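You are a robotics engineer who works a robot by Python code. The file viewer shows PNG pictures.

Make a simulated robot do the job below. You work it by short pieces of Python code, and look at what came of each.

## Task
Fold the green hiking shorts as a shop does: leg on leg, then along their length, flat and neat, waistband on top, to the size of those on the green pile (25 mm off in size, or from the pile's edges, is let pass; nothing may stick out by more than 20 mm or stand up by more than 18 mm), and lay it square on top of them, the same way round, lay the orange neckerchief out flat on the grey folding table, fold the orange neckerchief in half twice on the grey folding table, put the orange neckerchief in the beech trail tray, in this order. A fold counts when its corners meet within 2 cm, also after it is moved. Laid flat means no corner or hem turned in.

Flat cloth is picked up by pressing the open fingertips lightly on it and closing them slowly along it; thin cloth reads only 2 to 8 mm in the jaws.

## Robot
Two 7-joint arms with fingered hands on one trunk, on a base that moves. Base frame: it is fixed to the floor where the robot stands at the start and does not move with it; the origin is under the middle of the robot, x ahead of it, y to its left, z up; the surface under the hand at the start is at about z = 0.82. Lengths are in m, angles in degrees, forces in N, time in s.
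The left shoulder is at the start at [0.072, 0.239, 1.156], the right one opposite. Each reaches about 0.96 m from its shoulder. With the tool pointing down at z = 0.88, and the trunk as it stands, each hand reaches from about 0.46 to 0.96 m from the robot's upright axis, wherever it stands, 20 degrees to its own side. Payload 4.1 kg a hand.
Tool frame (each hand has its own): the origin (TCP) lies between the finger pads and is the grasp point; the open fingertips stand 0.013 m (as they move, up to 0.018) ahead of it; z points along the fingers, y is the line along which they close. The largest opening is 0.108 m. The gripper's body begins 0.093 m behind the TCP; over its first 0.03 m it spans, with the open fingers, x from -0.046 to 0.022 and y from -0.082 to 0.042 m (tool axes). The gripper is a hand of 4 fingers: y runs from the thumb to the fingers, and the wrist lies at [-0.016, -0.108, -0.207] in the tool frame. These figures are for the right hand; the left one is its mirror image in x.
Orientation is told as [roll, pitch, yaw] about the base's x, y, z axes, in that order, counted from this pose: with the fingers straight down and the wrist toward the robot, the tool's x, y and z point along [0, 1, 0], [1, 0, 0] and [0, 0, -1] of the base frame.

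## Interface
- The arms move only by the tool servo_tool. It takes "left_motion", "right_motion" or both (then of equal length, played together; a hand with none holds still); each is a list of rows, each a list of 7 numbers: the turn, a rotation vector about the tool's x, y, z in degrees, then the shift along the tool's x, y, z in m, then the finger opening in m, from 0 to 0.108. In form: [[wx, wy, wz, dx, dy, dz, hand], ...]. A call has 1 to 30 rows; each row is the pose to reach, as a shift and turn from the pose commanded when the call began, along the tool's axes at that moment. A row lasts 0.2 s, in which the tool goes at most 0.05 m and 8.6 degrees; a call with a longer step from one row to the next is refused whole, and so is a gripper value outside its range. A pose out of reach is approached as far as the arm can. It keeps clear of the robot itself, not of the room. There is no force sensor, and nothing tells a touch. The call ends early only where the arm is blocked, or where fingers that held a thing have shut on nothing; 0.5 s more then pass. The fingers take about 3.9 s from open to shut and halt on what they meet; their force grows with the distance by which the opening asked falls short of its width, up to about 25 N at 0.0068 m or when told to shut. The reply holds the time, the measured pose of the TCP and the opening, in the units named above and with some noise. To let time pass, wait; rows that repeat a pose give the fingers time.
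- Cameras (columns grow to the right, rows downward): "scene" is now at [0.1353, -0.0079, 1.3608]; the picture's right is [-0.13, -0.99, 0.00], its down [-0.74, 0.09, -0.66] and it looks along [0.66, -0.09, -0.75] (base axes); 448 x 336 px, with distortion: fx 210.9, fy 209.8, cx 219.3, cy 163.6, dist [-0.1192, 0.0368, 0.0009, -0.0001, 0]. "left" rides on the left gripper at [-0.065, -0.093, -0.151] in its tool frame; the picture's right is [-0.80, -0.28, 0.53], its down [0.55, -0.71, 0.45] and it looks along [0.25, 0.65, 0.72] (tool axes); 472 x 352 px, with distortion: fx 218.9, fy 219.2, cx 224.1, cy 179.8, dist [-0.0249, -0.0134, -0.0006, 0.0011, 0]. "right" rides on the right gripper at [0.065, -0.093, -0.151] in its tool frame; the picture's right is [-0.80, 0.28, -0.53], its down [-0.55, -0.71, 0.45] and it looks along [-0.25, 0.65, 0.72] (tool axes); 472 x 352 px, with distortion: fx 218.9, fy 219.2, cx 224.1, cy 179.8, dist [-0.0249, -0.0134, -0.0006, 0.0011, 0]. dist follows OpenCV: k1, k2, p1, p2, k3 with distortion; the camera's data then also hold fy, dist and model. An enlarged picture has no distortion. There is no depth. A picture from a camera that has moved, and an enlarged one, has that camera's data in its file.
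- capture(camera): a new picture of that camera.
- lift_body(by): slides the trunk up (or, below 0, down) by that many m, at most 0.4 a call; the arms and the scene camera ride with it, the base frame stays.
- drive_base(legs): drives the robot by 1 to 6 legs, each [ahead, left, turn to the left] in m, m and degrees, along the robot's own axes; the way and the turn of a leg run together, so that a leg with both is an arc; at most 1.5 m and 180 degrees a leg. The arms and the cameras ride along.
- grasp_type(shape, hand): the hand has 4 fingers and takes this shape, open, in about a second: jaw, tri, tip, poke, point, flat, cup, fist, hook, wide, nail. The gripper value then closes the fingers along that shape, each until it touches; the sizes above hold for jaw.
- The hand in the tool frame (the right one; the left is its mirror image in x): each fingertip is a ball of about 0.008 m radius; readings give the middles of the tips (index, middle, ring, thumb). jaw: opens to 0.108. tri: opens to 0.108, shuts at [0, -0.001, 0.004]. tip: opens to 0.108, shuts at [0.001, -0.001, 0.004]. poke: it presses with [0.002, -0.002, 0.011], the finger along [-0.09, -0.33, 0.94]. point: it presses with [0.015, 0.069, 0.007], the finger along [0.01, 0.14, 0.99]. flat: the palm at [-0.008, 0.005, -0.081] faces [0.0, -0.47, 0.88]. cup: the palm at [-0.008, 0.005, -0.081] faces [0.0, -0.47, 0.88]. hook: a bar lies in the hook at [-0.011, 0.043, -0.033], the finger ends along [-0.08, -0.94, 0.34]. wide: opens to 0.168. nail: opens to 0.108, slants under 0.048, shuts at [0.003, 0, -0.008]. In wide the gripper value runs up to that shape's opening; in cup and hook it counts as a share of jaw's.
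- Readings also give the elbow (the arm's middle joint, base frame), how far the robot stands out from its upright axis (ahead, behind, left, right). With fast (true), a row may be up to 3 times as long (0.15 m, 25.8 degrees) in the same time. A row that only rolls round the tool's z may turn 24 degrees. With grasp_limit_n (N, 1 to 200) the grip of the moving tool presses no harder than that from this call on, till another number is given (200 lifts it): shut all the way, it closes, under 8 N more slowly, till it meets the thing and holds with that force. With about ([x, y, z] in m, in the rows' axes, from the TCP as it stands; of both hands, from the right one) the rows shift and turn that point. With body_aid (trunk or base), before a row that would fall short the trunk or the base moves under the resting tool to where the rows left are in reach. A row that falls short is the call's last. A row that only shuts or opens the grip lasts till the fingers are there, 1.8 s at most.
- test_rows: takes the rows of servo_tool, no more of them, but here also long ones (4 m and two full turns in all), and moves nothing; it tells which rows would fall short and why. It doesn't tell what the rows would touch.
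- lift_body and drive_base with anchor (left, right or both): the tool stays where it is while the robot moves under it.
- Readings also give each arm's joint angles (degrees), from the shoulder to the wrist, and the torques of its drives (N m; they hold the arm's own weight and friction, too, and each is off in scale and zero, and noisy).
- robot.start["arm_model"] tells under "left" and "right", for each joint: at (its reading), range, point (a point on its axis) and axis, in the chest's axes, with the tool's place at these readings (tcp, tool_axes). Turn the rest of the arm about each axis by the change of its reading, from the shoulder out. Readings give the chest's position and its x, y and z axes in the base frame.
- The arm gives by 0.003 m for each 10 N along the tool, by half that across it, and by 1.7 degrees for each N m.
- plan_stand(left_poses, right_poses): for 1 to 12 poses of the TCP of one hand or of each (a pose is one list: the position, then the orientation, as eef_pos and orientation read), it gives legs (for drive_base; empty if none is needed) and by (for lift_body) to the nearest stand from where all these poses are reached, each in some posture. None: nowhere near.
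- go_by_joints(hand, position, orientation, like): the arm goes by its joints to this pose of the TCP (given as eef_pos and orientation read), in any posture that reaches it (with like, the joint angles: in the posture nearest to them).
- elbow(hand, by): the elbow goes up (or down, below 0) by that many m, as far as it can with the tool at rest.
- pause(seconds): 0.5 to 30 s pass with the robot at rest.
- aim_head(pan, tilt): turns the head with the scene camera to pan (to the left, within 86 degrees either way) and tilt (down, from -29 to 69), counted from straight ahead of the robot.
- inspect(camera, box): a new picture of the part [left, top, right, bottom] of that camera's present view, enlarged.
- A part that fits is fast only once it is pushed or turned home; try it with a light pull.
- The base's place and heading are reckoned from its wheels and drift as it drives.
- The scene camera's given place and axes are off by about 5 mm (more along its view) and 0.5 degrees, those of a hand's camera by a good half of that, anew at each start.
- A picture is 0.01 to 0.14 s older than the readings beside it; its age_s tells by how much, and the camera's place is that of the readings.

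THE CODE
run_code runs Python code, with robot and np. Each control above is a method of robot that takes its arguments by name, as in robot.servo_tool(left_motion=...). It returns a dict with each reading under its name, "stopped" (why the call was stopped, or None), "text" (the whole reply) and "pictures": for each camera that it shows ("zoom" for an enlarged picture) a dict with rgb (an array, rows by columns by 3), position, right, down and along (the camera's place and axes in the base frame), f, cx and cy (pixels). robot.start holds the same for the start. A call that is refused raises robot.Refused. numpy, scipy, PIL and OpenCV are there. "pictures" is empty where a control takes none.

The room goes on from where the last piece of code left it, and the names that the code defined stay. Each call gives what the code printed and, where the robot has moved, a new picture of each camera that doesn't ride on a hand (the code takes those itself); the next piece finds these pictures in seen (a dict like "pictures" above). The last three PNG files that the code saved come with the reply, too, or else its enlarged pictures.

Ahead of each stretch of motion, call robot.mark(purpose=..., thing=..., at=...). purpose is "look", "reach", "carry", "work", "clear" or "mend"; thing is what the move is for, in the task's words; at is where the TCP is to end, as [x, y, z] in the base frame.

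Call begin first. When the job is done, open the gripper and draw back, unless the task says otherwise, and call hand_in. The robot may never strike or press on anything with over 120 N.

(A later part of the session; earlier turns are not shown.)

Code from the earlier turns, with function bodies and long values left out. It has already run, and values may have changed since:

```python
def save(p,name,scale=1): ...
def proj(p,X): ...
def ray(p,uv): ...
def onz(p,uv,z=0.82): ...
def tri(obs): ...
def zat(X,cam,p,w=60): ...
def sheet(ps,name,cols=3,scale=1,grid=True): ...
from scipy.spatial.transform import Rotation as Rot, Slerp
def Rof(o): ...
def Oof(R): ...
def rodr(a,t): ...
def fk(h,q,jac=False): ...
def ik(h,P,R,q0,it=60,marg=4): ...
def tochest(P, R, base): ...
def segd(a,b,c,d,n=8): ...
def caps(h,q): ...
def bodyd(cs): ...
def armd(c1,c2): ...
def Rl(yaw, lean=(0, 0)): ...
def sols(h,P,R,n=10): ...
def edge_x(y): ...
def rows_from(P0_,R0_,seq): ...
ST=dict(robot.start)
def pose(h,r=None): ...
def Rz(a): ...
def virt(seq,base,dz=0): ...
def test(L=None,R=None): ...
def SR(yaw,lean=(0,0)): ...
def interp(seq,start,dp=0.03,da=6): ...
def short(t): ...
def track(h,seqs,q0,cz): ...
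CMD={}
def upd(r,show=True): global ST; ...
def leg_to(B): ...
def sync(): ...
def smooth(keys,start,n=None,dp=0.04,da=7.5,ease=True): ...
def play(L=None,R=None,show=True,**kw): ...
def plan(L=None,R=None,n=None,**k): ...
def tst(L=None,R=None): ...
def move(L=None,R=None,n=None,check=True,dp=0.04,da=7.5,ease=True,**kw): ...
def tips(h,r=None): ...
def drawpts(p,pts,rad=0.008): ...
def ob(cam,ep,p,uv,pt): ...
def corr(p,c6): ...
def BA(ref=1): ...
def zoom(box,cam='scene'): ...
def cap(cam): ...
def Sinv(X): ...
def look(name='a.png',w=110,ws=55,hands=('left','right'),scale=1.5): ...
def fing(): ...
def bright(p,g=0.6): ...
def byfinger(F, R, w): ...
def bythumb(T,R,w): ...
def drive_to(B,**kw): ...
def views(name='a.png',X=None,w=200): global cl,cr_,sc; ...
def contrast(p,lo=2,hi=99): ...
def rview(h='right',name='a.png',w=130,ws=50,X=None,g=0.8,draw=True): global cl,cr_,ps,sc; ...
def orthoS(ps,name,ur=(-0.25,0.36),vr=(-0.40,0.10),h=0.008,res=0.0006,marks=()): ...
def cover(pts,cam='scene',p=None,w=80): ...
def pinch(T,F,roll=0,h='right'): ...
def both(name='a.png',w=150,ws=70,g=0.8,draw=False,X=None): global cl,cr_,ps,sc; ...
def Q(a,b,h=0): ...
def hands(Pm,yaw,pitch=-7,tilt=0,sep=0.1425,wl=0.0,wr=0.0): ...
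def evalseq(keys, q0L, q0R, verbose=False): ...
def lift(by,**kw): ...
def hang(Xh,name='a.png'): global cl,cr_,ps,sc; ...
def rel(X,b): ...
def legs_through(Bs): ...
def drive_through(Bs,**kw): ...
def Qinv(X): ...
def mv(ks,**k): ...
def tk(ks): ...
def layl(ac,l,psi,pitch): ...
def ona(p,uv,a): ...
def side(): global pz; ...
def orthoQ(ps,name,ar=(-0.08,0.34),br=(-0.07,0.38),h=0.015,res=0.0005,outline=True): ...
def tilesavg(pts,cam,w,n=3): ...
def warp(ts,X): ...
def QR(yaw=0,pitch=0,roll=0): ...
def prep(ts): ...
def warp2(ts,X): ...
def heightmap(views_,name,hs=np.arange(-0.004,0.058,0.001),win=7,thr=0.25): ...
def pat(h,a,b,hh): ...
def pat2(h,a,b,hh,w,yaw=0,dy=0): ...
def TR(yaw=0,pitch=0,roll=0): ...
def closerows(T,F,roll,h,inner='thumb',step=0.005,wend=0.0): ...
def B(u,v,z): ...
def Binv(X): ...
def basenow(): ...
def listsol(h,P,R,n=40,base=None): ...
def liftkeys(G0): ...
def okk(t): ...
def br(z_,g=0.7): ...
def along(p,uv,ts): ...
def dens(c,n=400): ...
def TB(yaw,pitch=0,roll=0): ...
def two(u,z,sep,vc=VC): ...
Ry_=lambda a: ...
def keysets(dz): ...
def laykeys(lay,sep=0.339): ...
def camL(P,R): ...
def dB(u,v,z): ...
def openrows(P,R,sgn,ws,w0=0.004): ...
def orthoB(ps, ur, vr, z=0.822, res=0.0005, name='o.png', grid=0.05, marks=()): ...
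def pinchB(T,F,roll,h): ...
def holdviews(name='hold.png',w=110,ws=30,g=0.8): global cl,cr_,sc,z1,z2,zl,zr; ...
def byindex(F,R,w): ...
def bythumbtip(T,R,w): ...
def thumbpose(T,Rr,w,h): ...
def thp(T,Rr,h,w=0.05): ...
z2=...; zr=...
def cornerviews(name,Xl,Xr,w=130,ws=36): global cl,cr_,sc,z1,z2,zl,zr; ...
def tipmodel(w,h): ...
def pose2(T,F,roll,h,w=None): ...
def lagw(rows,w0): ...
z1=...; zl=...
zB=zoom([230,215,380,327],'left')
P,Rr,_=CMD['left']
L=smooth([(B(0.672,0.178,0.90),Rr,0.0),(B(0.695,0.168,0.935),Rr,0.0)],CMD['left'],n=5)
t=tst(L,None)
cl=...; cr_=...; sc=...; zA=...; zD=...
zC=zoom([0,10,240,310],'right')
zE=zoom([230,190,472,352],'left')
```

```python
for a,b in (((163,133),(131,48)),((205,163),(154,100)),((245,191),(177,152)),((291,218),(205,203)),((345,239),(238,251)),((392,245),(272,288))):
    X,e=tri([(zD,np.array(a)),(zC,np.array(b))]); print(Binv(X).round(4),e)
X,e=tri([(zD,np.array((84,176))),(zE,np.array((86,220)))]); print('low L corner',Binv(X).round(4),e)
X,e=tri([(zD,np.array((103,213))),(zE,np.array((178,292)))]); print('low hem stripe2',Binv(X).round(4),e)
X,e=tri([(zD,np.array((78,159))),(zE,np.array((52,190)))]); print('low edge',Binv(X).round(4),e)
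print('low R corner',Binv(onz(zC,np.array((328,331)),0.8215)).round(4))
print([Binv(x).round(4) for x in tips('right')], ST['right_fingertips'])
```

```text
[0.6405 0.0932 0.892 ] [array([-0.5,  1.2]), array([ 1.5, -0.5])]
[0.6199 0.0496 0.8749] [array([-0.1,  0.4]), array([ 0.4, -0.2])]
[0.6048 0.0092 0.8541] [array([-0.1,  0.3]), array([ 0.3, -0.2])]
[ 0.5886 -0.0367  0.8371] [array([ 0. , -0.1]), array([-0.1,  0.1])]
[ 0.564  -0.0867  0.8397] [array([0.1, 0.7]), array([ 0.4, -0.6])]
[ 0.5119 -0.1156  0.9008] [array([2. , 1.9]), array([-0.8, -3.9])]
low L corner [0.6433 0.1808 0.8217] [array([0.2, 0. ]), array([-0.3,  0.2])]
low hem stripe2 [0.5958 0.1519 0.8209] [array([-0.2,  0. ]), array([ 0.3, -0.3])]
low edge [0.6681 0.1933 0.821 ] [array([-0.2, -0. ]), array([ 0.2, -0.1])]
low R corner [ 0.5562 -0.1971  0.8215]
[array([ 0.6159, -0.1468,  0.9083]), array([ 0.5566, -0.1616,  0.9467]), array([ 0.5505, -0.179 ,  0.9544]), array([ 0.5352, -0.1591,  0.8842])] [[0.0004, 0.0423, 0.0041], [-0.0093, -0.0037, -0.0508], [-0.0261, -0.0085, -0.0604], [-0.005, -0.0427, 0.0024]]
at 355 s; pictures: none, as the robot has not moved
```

```python
def thp2(T,Rr,h,w): return (B(*T)-Rr@tipmodel(w,h)[0],Rr,w)
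W=0.08
pre=thp2((0.585,0.065,0.845),TB(-30,43,0),'right',W)
ins=thp2((0.648,0.035,0.8375),TB(-33,45,0),'right',W)
mid=thp2((0.634,-0.06,0.837),TB(-30,45,0),'right',W)
end=thp2((0.626,-0.182,0.837),TB(-28,45,0),'right',W)
via=thp2((0.555,-0.02,0.872),TB(-15,33,0),'right',W)
R=smooth([via,pre,ins],CMD['right']); R2=smooth([mid,end],R[-1],dp=0.02)
print(len(R),len(R2)); print(tst(None,R)); print(tst(None,R+R2))
for p in (pre,ins,mid,end):
    print(Binv(p[0]).round(3),'wrist',Binv(p[0]+p[1]@np.array([-0.016,-0.108,-0.207])).round(3),'cam',Binv(p[0]+p[1]@np.array([0.065,-0.093,-0.151])).round(3))
print([ (j['range']) for j in robot.start['arm_model']['right']['joints']] if 'joints' in robot.start['arm_model']['right'] else robot.start['arm_model']['right'])
```

```text
9 13
every row is in reach
every row is in reach
[0.616 0.054 0.879] wrist [0.417 0.15  0.957] cam [0.5   0.195 0.926]
[0.677 0.023 0.873] wrist [0.482 0.131 0.943] cam [0.568 0.171 0.914]
[ 0.664 -0.071  0.873] wrist [0.463 0.027 0.943] cam [0.547 0.072 0.914]
[ 0.656 -0.192  0.873] wrist [ 0.452 -0.101  0.943] cam [ 0.534 -0.053  0.914]
{'at': [99.47, 33.95, -60.91, 74.92, -113.24, 89.68, -120.54], 'range': [[-66.0, 170.0], [-23.0, 147.0], [-147.0, 147.0], [2.0, 144.0], [-164.0, 164.0], [-115.0, 115.0], [-172.0, 172.0]], 'point': [[0.0657, -0.1678, 0.0002], [0.0871, -0.234, 0.0244], [0.1954, -0.2604, 0.0518], [0.4536, -0.2918, 0.1238], [0.524, -0.2157, 0.1614], [0.5708, 0.0106, 0.1962], [0.6042, 0.0108, 0.1525]], 'axis': [[-0.0011, -0.9559, 0.2937], [0.1681, -0.2897, -0.9422], [0.9436, -0.2294, 0.2389], [-0.2856, -0.1987, 0.9375], [0.4074, 0.8603, 0.3064], [-0.6844, 0.5098, -0.5213], [0.607, 0.0022, -0.7947]], 'slides': [False, False, False, False, False, False, False], 'tcp': [0.6804, 0.0274, -0.01], 'tool_axes':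 [[0.0002, 1.0, 0.0029], [1.0, -0.0002, 0.0065], [0.0065, 0.0029, -1.0]]}
at 355 s; pictures: scene
```

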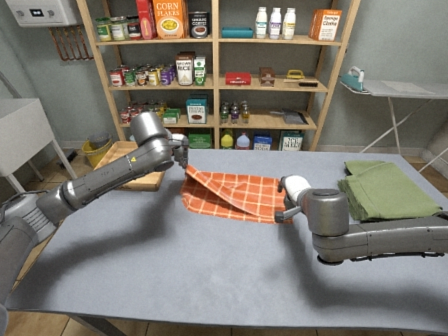

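```python
q=np.array(ST['right_joint angles']); p,r_,pts,J=fk('right',q,True)
print(q, np.round(pts,3))
sc=cap('scene'); zW=zoom([270,170,410,275],'scene'); sheet([br(zW,0.8)],'h216.png',1,2.2)
```

```text
[ 58.   60.9 -82.7 136.4   7.3 -79.2  96.4] [[ 0.066 -0.168  0.   ]
 [ 0.084 -0.238  0.01 ]
 [ 0.155 -0.327 -0.009]
 [ 0.34  -0.515 -0.066]
 [ 0.368 -0.414 -0.1  ]
 [ 0.406 -0.184 -0.091]
 [ 0.45  -0.18  -0.123]]
at 355 s; pictures: h216.png
```

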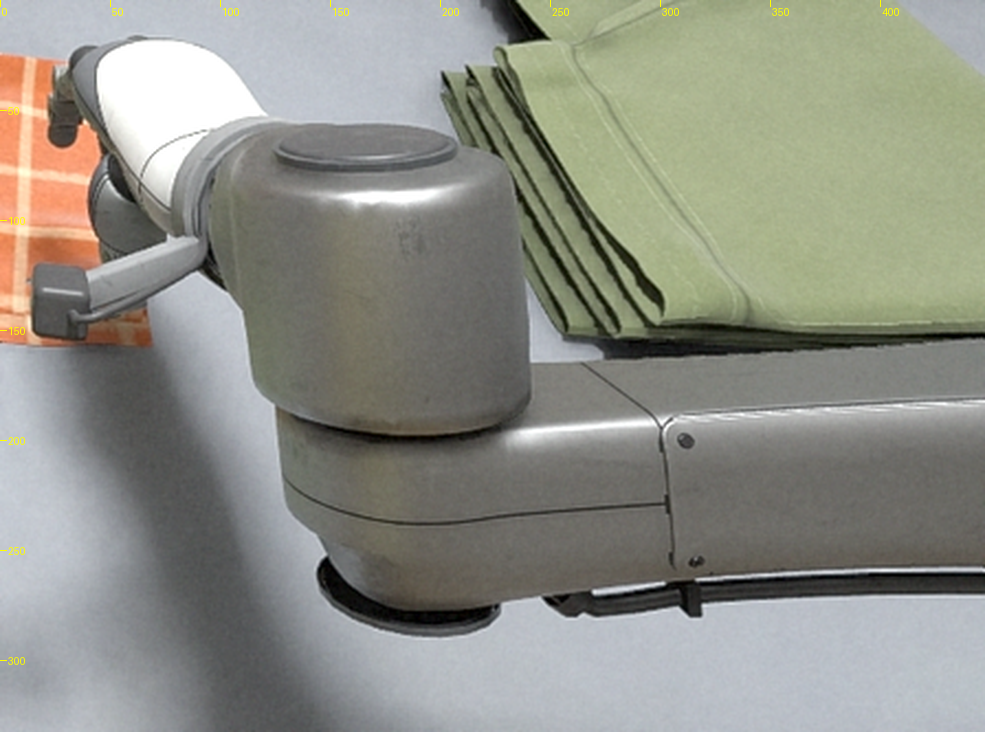

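```python
def fromchest(p):
    b=basenow(); Bm=Rot.from_euler('z',b[2],degrees=True).as_matrix()
    return Bm@(np.array(p)+np.array([0.005,0.002,-0.005]))+np.array([b[0],b[1],b[3]]),Bm
p,r_,pts,J=fk('right',q,True); ax6=J[3:,5]
Wc,Bm=fromchest(pts[5]); a6=Bm@ax6
Pw,Rw=pose('right'); print(Binv(Wc),Binv(Pw+Rw@np.array([-0.016,-0.108,-0.207])),a6)
for s in (-0.14,-0.12,-0.1,-0.08,-0.06,-0.04,0,0.04,0.06,0.08,0.1,0.12): print(s,proj(zW,Wc+a6*s).round(0),round((Wc+a6*s)[2],3))
print('r px per cm',0.01*zW['f']/np.linalg.norm(Wc-np.array(zW['position'])))
print(Binv(np.array(ST['right_elbow'])))
listsol('right',ins[0],ins[1]); listsol('right',end[0],end[1])
```

```text
[ 0.4105 -0.1819  1.0625] [ 0.411  -0.1808  1.0641] [0.5783 0.0475 0.8144]
-0.14 [189. 323.] 0.948
-0.12 [187. 295.] 0.965
-0.1 [184. 267.] 0.981
-0.08 [181. 238.] 0.997
-0.06 [178. 210.] 1.014
-0.04 [176. 181.] 1.03
0 [170. 123.] 1.063
0.04 [165.  65.] 1.095
0.06 [162.  35.] 1.111
0.08 [159.   5.] 1.128
0.1 [156. -25.] 1.144
0.12 [153. -55.] 1.16
r px per cm 12.908914404805088
[ 0.3401 -0.5115  1.092 ]
   [ 109   -6 -129   72 -119   93  -38] [ 0.42 -0.04  0.07]
   [ 102    0 -118   73 -132  102  -44] [ 0.44 -0.08  0.05]
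   [  96    4 -108   76 -144  108  -50] [ 0.45 -0.12  0.02]
   [ 110   14 -142  105 -136   91  -16] [ 0.45 -0.16  0.12]
   [ 101   26 -128  107 -148  102  -29] [ 0.47 -0.25  0.09]
   [  93   34 -116  110 -159  108  -42] [ 0.46 -0.31  0.05]
at 355 s; pictures: none, as the robot has not moved
```

```python
def track(h,rows,q0=None):
    q=np.array(q0 if q0 is not None else ST[h+'_joint angles'],float); out=[]
    for P,Rr,w in rows:
        Pc,Rc=tochest(P,Rr,basenow())
        for it in range(30):
            p,r_,pts,J=fk(h,q,True)
            e=np.r_[Pc-p,Rot.from_matrix(Rc@r_.T).as_rotvec()]
            if np.linalg.norm(e)<1e-5: break
            q=q+np.degrees(J.T@np.linalg.solve(J@J.T+1e-5*np.eye(6),e))
        Wc,Bm=fromchest(pts[5]); a=Bm@J[3:,5]
        lo=min((Wc+a*s)[2]-r*np.sqrt(1-a[2]**2) for s,r in ((-0.105,0.035),(-0.08,0.05),(0.05,0.05)))
        out.append((q.copy(),lo,fromchest(pts[3])[0]))
    return out
def mk(pitch,yaw):
    pre=thp2((0.585,0.06,0.845),TB(yaw+3,pitch-1,0),'right',W)
    ins=thp2((0.647,0.037,0.8375),TB(yaw,pitch,0),'right',W)
    mid=thp2((0.633,-0.06,0.837),TB(yaw+2,pitch,0),'right',W)
    end=thp2((0.625,-0.182,0.837),TB(yaw+4,pitch,0),'right',W)
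    via=thp2((0.555,-0.02,0.872),TB(yaw/2,pitch-7,0),'right',W)
    R=smooth([via,pre,ins],CMD['right']); return R,smooth([mid,end],R[-1],dp=0.02)
for pitch,yaw in ((45,-33),(36,-30),(33,-28)):
    R,R2=mk(pitch,yaw); o=track('right',R+R2)
    print(pitch,yaw)
    for i in (len(R)-3,len(R)-1,len(R)+6,-1): print('   ',o[i][0].round(0),round(o[i][1],3),Binv(o[i][2]).round(2))
```

```text
45 -33
    [  64.    7.  -90.   87.   -8. -124.  113.] 0.839 [ 0.42 -0.19  0.98]
    [  65.    8.  -89.   81.   -6. -118.  113.] 0.833 [ 0.43 -0.2   0.99]
    [  60.   27.  -90.  101.  -12. -118.  114.] 0.832 [ 0.42 -0.33  0.99]
    [  57.   42.  -92.  111.  -15. -111.  116.] 0.833 [ 0.39 -0.42  1.01]
36 -30
    [  65.   10.  -88.   93.    1. -120.  114.] 0.869 [ 0.43 -0.21  1.  ]
    [  66.   12.  -87.   87.    2. -114.  114.] 0.863 [ 0.44 -0.22  1.01]
    [  62.   31.  -88.  106.   -3. -112.  114.] 0.862 [ 0.42 -0.34  1.01]
    [  58.   46.  -89.  115.   -6. -104.  115.] 0.862 [ 0.39 -0.44  1.03]
33 -28
    [  66.   12.  -87.   95.    4. -117.  114.] 0.879 [ 0.44 -0.22  1.  ]
    [  67.   14.  -87.   89.    5. -111.  114.] 0.872 [ 0.44 -0.23  1.01]
    [  62.   32.  -88.  107.    0. -109.  114.] 0.872 [ 0.43 -0.35  1.02]
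    [  59.   47.  -89.  116.   -3. -101.  114.] 0.872 [ 0.39 -0.45  1.04]
at 355 s; pictures: none, as the robot has not moved
```

```python
pre=thp2((0.59,0.055,0.845),TB(-20,34,0),'right',W)
ins=thp2((0.648,0.04,0.8375),TB(-25,35,0),'right',W)
via=thp2((0.557,-0.02,0.872),TB(-10,28,0),'right',W)
R=smooth([via,pre,ins],CMD['right'],n=11); o=track('right',R)
print([(int(x[0][5]),round(x[1],3)) for x in o])
t=tst(None,R); print(t)
def sweepviews(name):
    global sc,cl,cr_,zl,zr,z1,z2
    sc=cap('scene'); cl=cap('left'); cr_=cap('right'); T=tips('right')[3]
    zr=zat(T,'right',cr_,w=170); z2=zat(T,'scene',sc,w=70)
    sheet([br(zr,0.8),br(cr_,0.8),br(z2,0.8),br(cl,0.8)],name,2,1.8)
if okk(t):
    robot.mark(purpose='mend',thing='orange neckerchief',at=[float(x) for x in R[-1][0]])
    r=play(None,R); print([Binv(x).round(4) for x in tips('right')], Binv(np.array(ST['right_elbow'])))
    sweepviews('h217.png')
```

```text
[(-84, np.float64(0.953)), (-90, np.float64(0.948)), (-96, np.float64(0.942)), (-102, np.float64(0.934)), (-107, np.float64(0.924)), (-111, np.float64(0.911)), (-114, np.float64(0.891)), (-115, np.float64(0.876)), (-113, np.float64(0.871)), (-111, np.float64(0.867)), (-109, np.float64(0.865))]
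every row is in reach
t 358.7 stopped None base [0.0597, 0.3012, -11.3] chest [0.0629, 0.3039, 1.1597]
  left [0.7758, 0.3305, 0.9341] [-5.8, -3.7, -15.5] w 0.0053 q [49.7, 46.1, -44.2, 112.3, 38.2, -80.2, 60.3]
  right [0.7357, 0.1953, 0.8658] [-0.1, -34.8, -36.1] w 0.0832 q [65.9, 14.5, -87.3, 89.8, 0.5, -109.4, 112.3]
  err right [-0.0004 -0.0008 -0.0013] [0.1 0.2 0.1]
["right joints allow a turn about the tool's z of: [50.0, -130.0]"]
[array([0.7213, 0.0119, 0.8883]), array([0.6507, 0.0337, 0.9054]), array([0.6351, 0.0224, 0.9106]), array([0.6479, 0.04  , 0.8363])] [ 0.4353 -0.2324  1.01  ]
at 359 s; pictures: scene, h217.png
```

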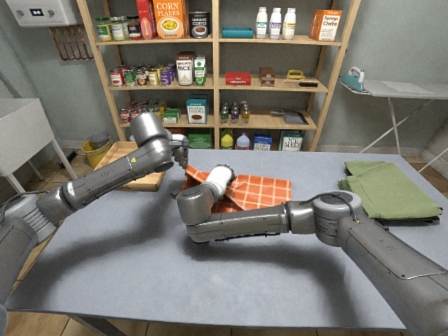

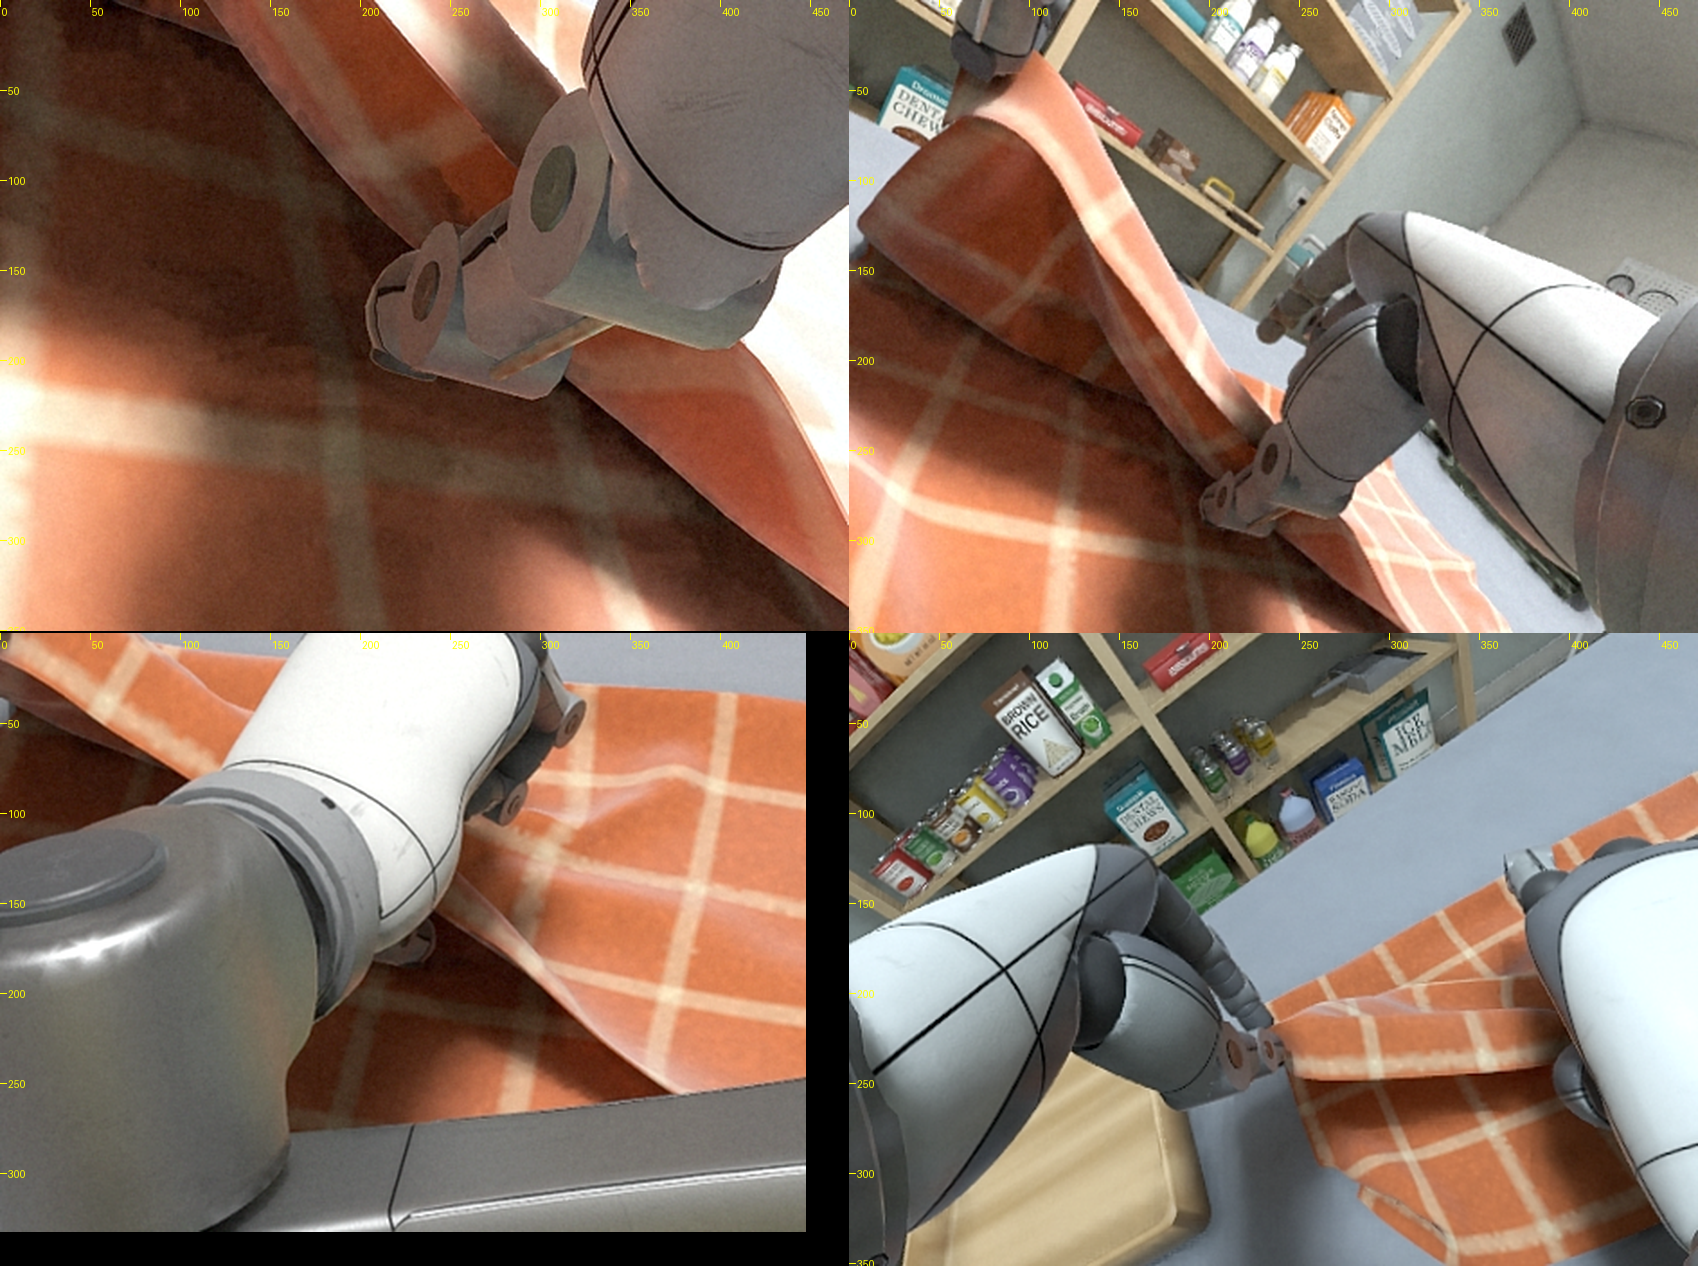

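```python
R=smooth([thp2((0.642,-0.02,0.8375),TB(-26,35,0),'right',W),thp2((0.632,-0.10,0.8375),TB(-27,35,0),'right',W)],CMD['right'],n=9)
L=smooth([(B(0.662,0.168,0.912),CMD['left'][1],0.0)],CMD['left'],n=6)
t=tst(L,R); print(t)
if okk(t):
    robot.mark(purpose='mend',thing='orange neckerchief',at=[float(x) for x in R[-1][0]])
    r=play(L,R); print([Binv(x).round(4) for x in tips('right')], Binv(np.array(ST['right_elbow'])))
    sweepviews('h218.png')
```

```text
every row is in reach
t 361.7 stopped None base [0.0597, 0.3012, -11.3] chest [0.0625, 0.3033, 1.1589]
  left [0.743, 0.3363, 0.9113] [-5.7, -3.7, -15.5] w 0.005 q [45.2, 47.1, -44.7, 118.0, 34.7, -81.0, 63.0]
  right [0.691, 0.0602, 0.8664] [-0.1, -34.7, -38.3] w 0.0832 q [59.9, 33.5, -86.7, 107.6, -3.6, -109.7, 112.7]
  err left [ 0.0012  0.0001 -0.0007] [ 0.2 -0.2 -0.1]
  err right [-0.0014 -0.0006 -0.0007] [ 0.1  0.3 -0.1]
["left joints allow a turn about the tool's z of: [230.0, -100.0]", "right joints allow a turn about the tool's z of: [10.0, -130.0]"]
[array([ 0.7033, -0.1308,  0.8889]), array([ 0.6336, -0.1063,  0.9061]), array([ 0.6176, -0.117 ,  0.9113]), array([ 0.6305, -0.1001,  0.8369])] [ 0.4117 -0.3646  1.014 ]
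at 362 s; pictures: scene, h218.png
```

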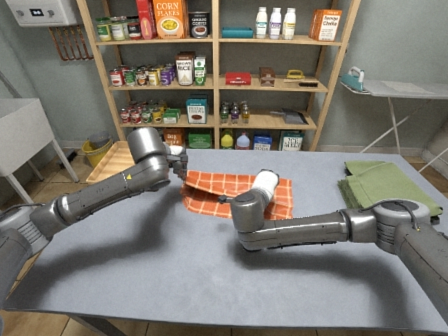

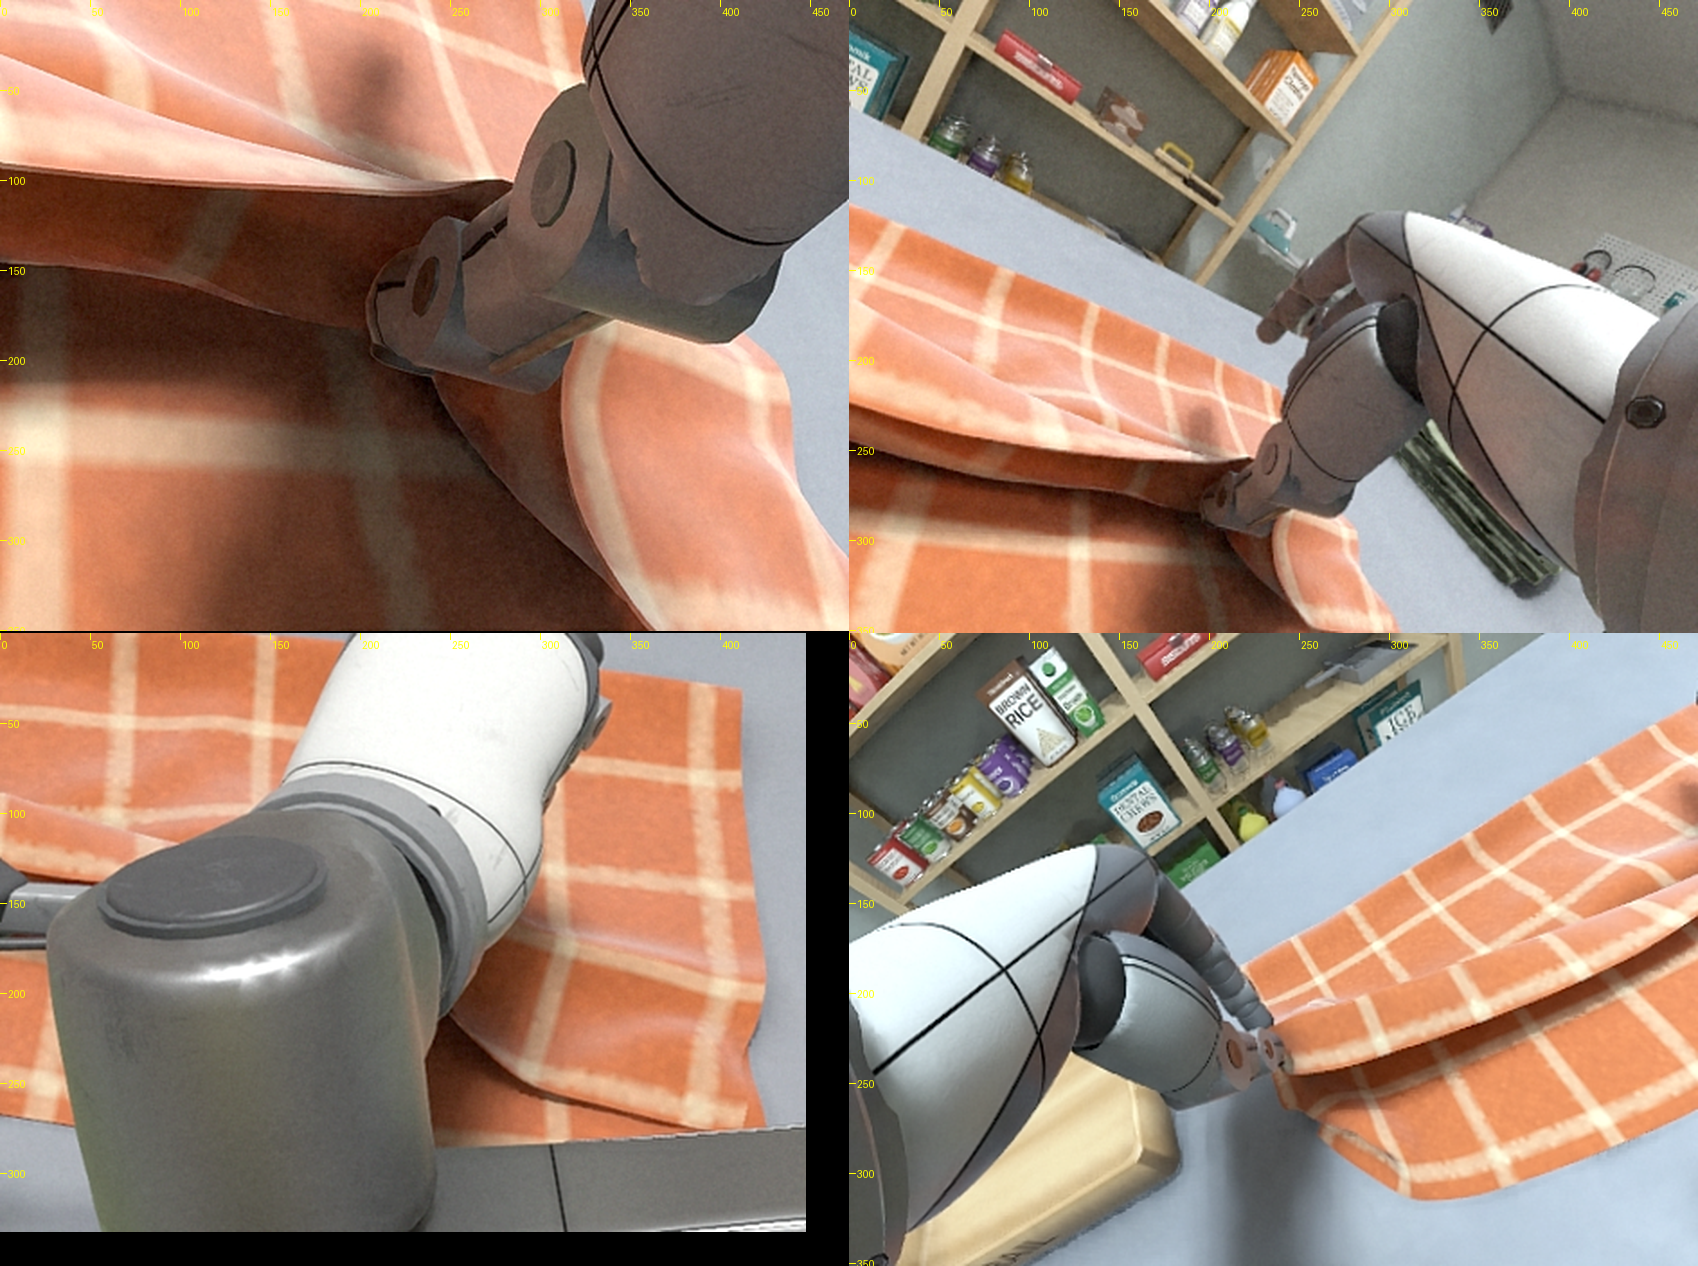

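```python
R=smooth([thp2((0.628,-0.172,0.8375),TB(-27,35,0),'right',W)],CMD['right'],n=5)
t=tst(None,R); print(t)
if okk(t):
    robot.mark(purpose='mend',thing='orange neckerchief',at=[float(x) for x in R[-1][0]])
    r=play(None,R); print([Binv(x).round(4) for x in tips('right')], Binv(np.array(ST['right_elbow'])))
    sweepviews('h219.png')
    zl=zat(pose('left')[0],'left',cl,w=110); z1=zat(pose('left')[0],'scene',sc,w=30); sheet([br(zl,0.8),br(z1,0.8)],'h219b.png',2,1.5)
```

```text
every row is in reach
t 363.4 stopped None base [0.0597, 0.3012, -11.3] chest [0.0623, 0.3028, 1.1592]
  left [0.743, 0.3356, 0.9112] [-5.7, -3.7, -15.5] w 0.005 q [45.2, 47.0, -44.8, 117.9, 34.6, -81.0, 63.0]
  right [0.6732, -0.0098, 0.8667] [0.0, -34.6, -38.3] w 0.0832 q [57.7, 43.9, -87.2, 113.4, -5.2, -104.9, 113.8]
  err right [-0.0011 -0.0008 -0.0004] [0.2 0.3 0. ]
["right joints allow a turn about the tool's z of: [80.0, -130.0]"]
[array([ 0.6996, -0.203 ,  0.8891]), array([ 0.6299, -0.1786,  0.9064]), array([ 0.6139, -0.1893,  0.9116]), array([ 0.6267, -0.1722,  0.8372])] [ 0.3868 -0.4287  1.031 ]
at 364 s; pictures: scene, h219.png, h219b.png
```

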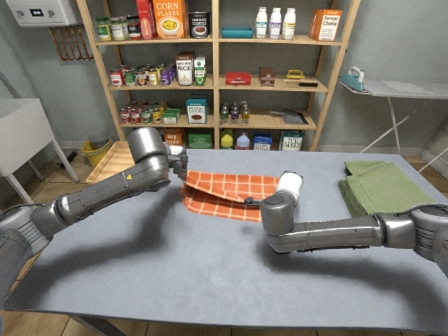

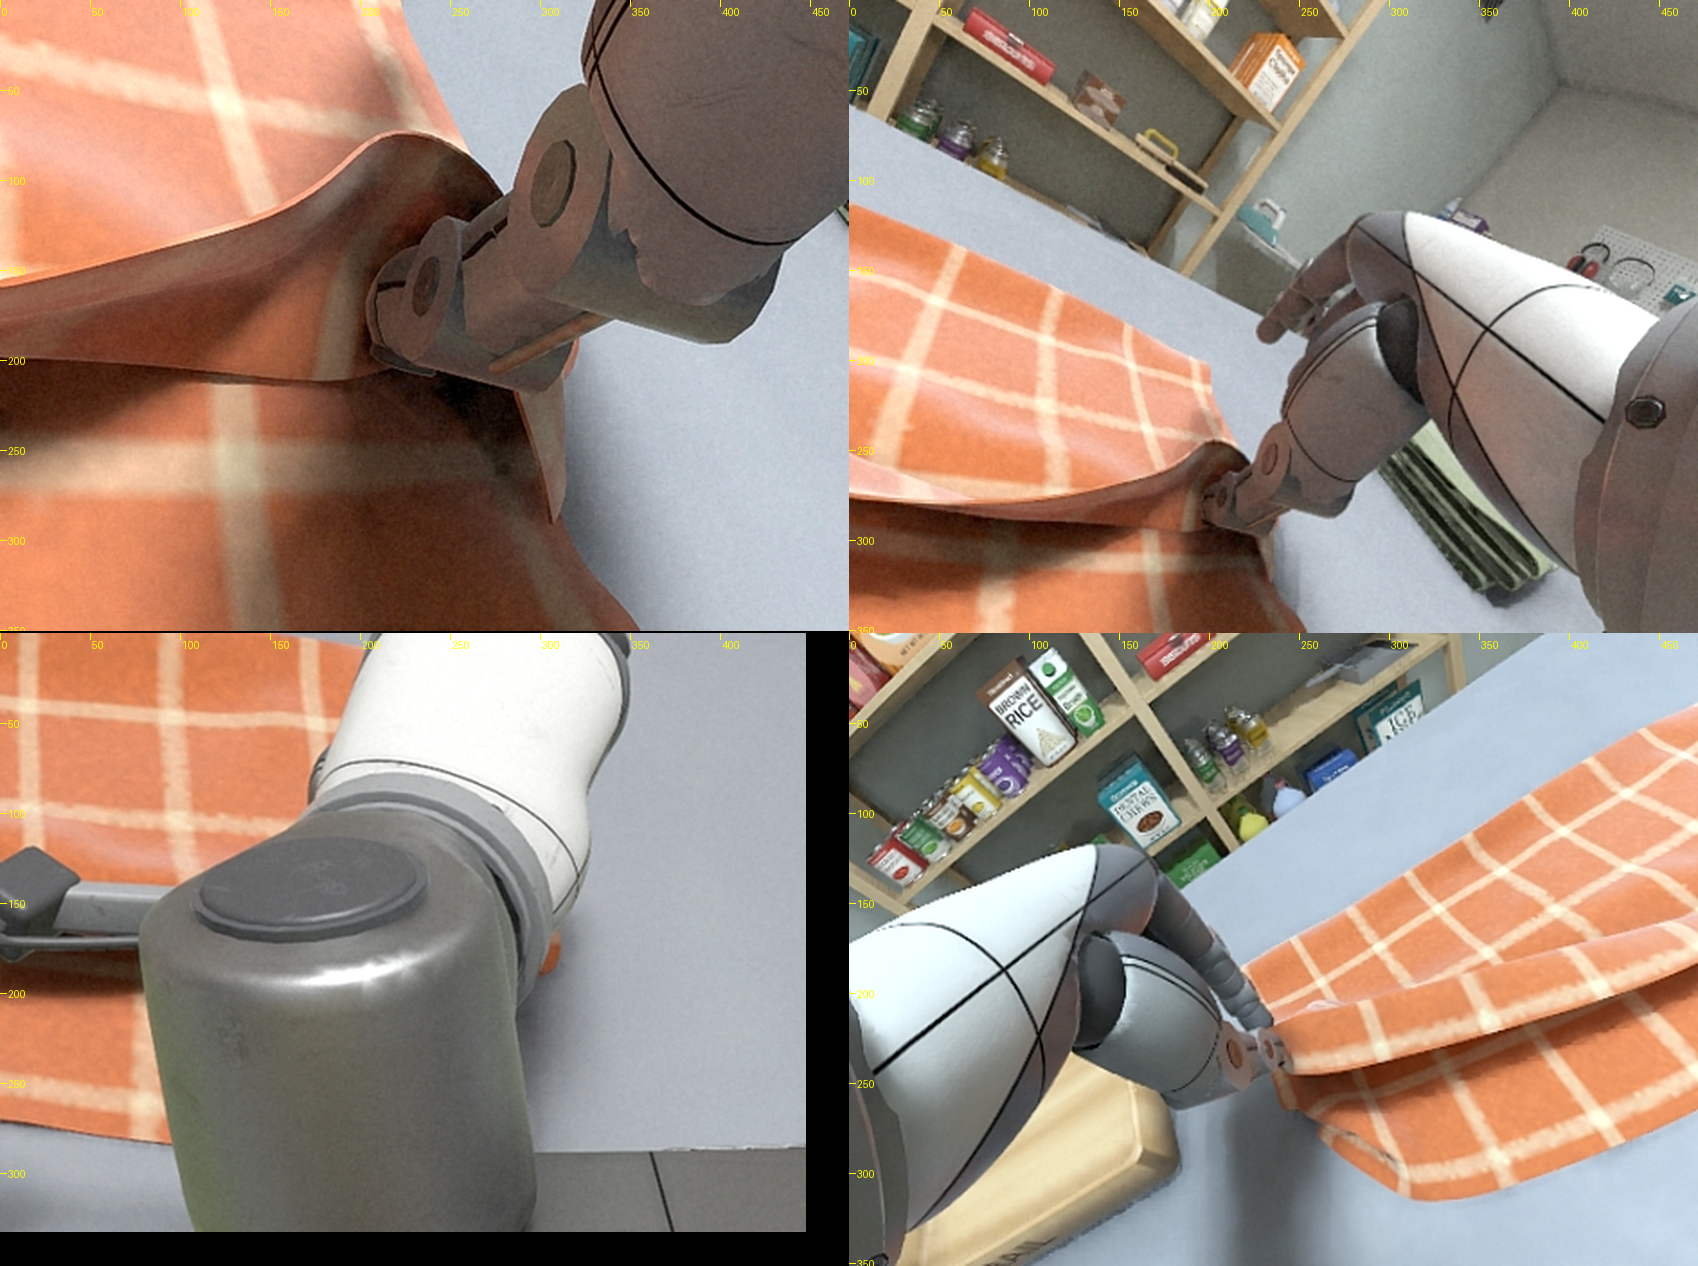

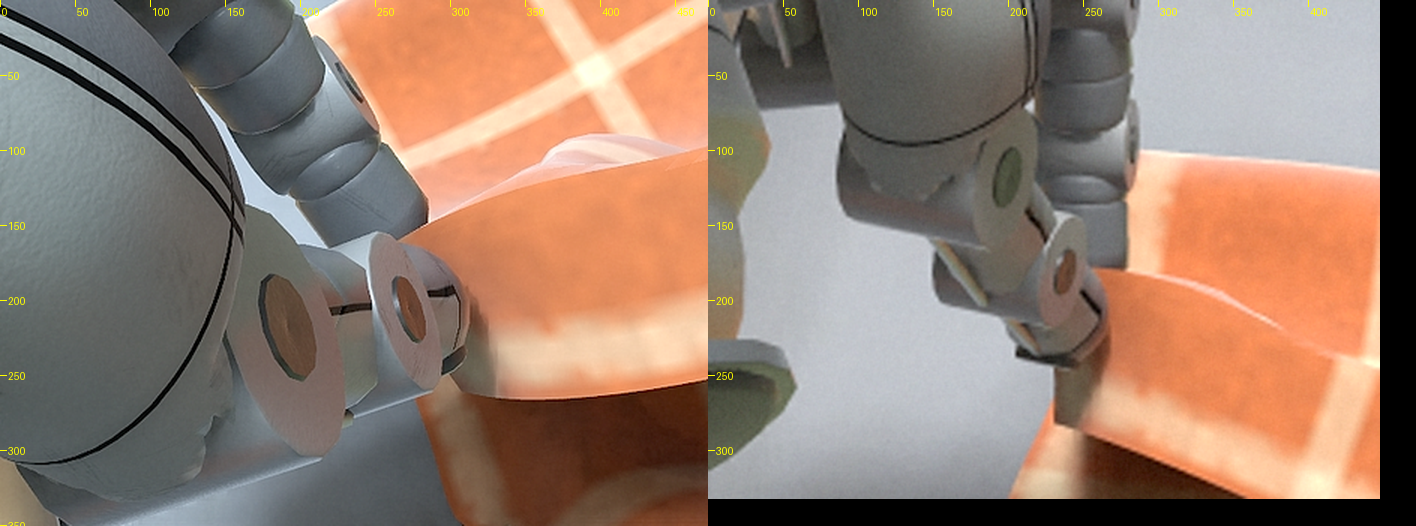

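```python
R=[thp2((0.628+0.003*s,-0.172-0.019*s,0.8375+0.002*s),TB(-27+5*s,35,0),'right',W-(W-0.036)*s) for s in np.arange(1,9)/8]
R=lagw(R,W)
t=tst(None,R); print(t)
if okk(t):
    robot.mark(purpose='mend',thing='orange neckerchief',at=[float(x) for x in R[-1][0]])
    r=play(None,R); print([Binv(x).round(4) for x in tips('right')])
    sweepviews('h220.png')
```

```text
every row is in reach
t 366.8 stopped None base [0.0597, 0.3012, -11.3] chest [0.0622, 0.3028, 1.1592]
  left [0.743, 0.3354, 0.9113] [-5.7, -3.7, -15.5] w 0.005 q [45.2, 47.0, -44.8, 117.9, 34.6, -81.0, 63.0]
  right [0.6566, -0.0198, 0.856] [-0.1, -34.7, -33.4] w 0.0347 q [55.6, 48.2, -89.1, 116.5, -9.4, -99.9, 113.8]
  err right [-0.0014 -0.0013 -0.0004] [ 0.1  0.3 -0.2]
["right joints allow a turn about the tool's z of: [90.0, -130.0]"]
[array([ 0.6697, -0.2059,  0.8674]), array([ 0.6151, -0.1943,  0.8957]), array([ 0.6011, -0.2078,  0.8997]), array([ 0.6294, -0.1929,  0.8386])]
at 367 s; pictures: scene, h220.png
```

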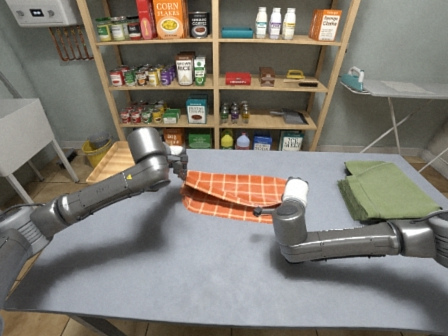

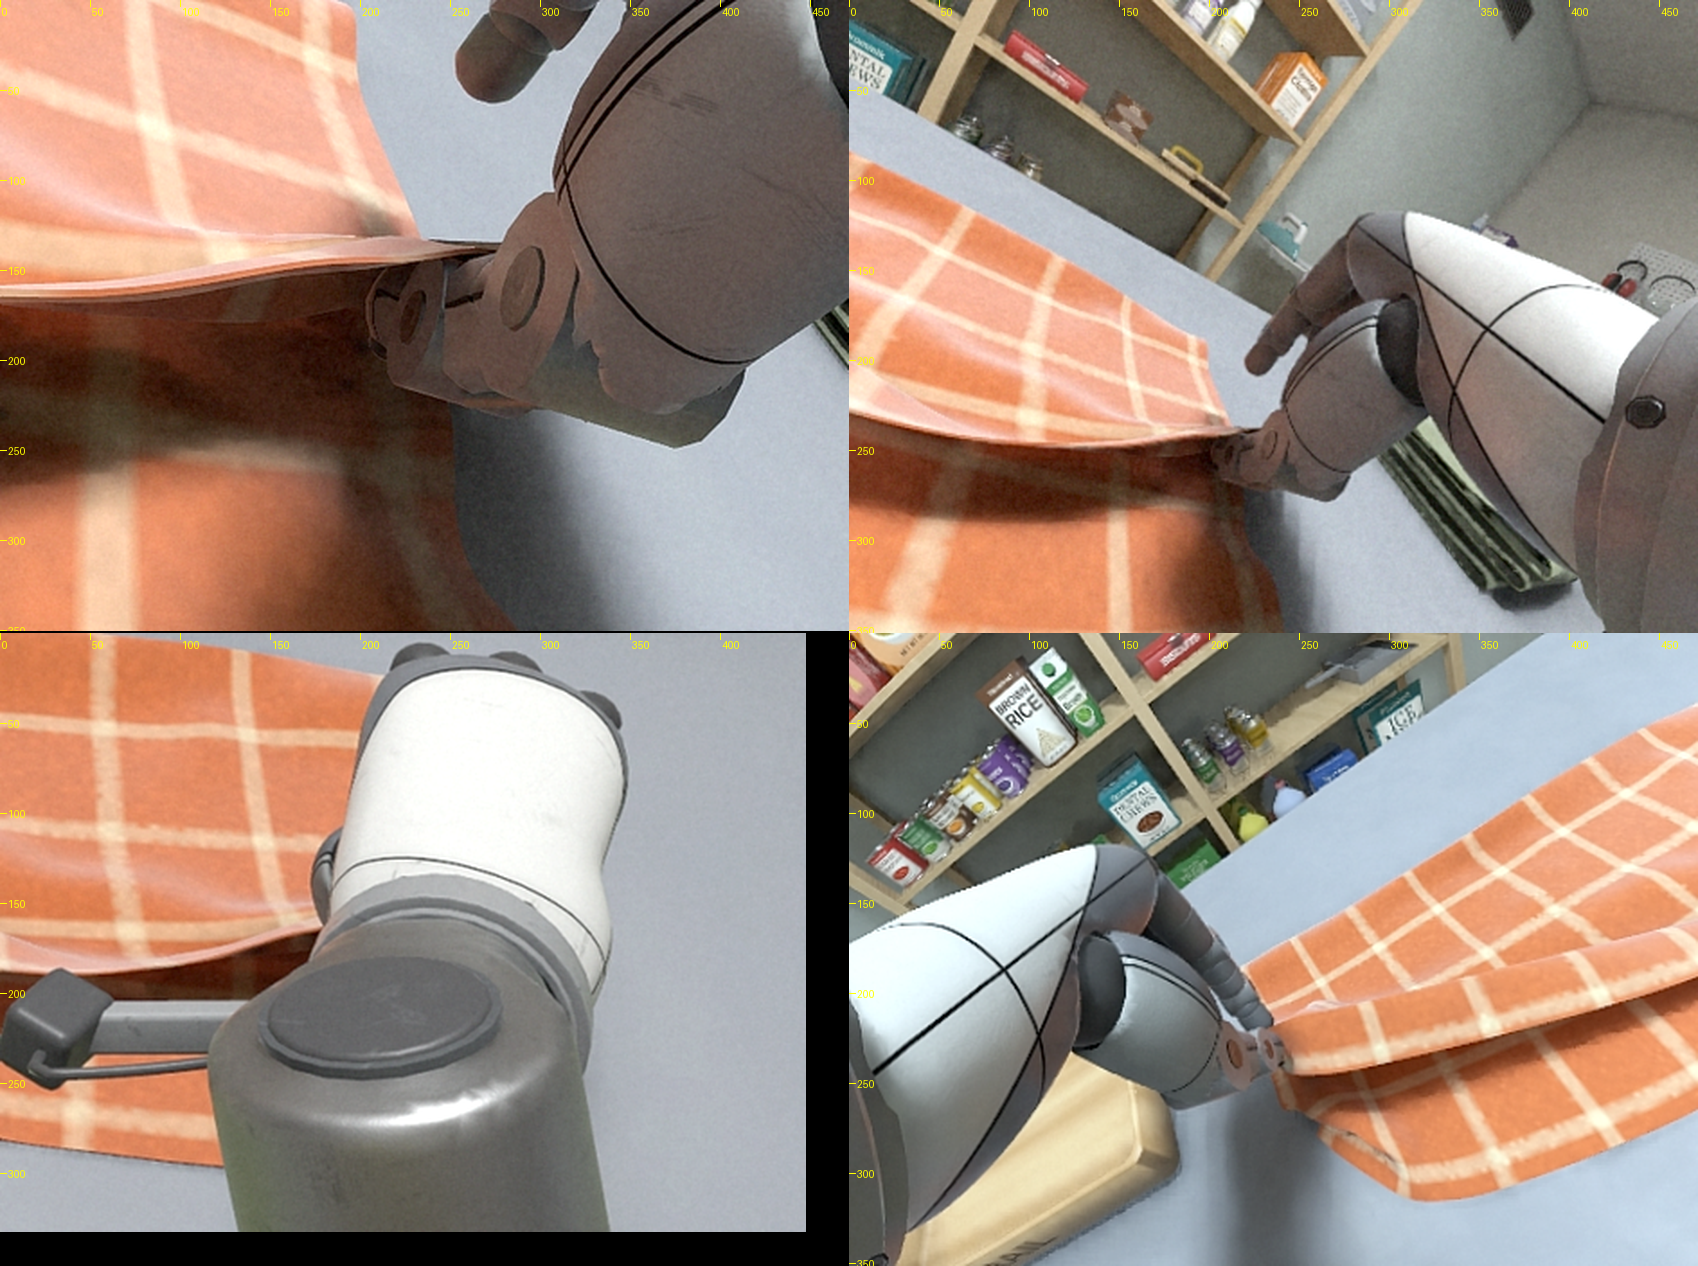

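```python
Tq=(0.631,-0.191,0.8395); Rq=TB(-22,35,0)
R=[]
for w in (0.03,0.024,0.018,0.012,0.006,0.0,0.0):
    p=thp2(Tq,Rq,'right',max(w,0.003)); R.append((p[0],p[1],w))
R=lagw(R,0.036)
t=tst(None,R); print(t)
if okk(t):
    robot.mark(purpose='mend',thing='orange neckerchief',at=[float(x) for x in R[-1][0]])
    r=play(None,R,grasp_limit_n=15); print([Binv(x).round(4) for x in tips('right')])
    sweepviews('h221.png')
```

```text
every row is in reach
t 370.1 stopped None base [0.0597, 0.3012, -11.3] chest [0.0622, 0.3028, 1.1586]
  left [0.743, 0.3355, 0.9113] [-5.7, -3.7, -15.5] w 0.005 q [45.3, 47.0, -44.8, 117.9, 34.7, -81.0, 63.0]
  right [0.6443, -0.0134, 0.8465] [-0.1, -34.7, -33.4] w 0.0 q [55.0, 47.6, -90.7, 117.5, -10.5, -101.6, 115.0]
  err right [-0.0009 -0.     -0.0005] [ 0.1  0.3 -0.2]
["right joints allow a turn about the tool's z of: [90.0, -130.0]"]
[array([ 0.6418, -0.1947,  0.8456]), array([ 0.5973, -0.189 ,  0.8928]), array([ 0.5835, -0.2017,  0.8991]), array([ 0.631 , -0.191 ,  0.8376])]
at 370 s; pictures: scene, h221.png
```

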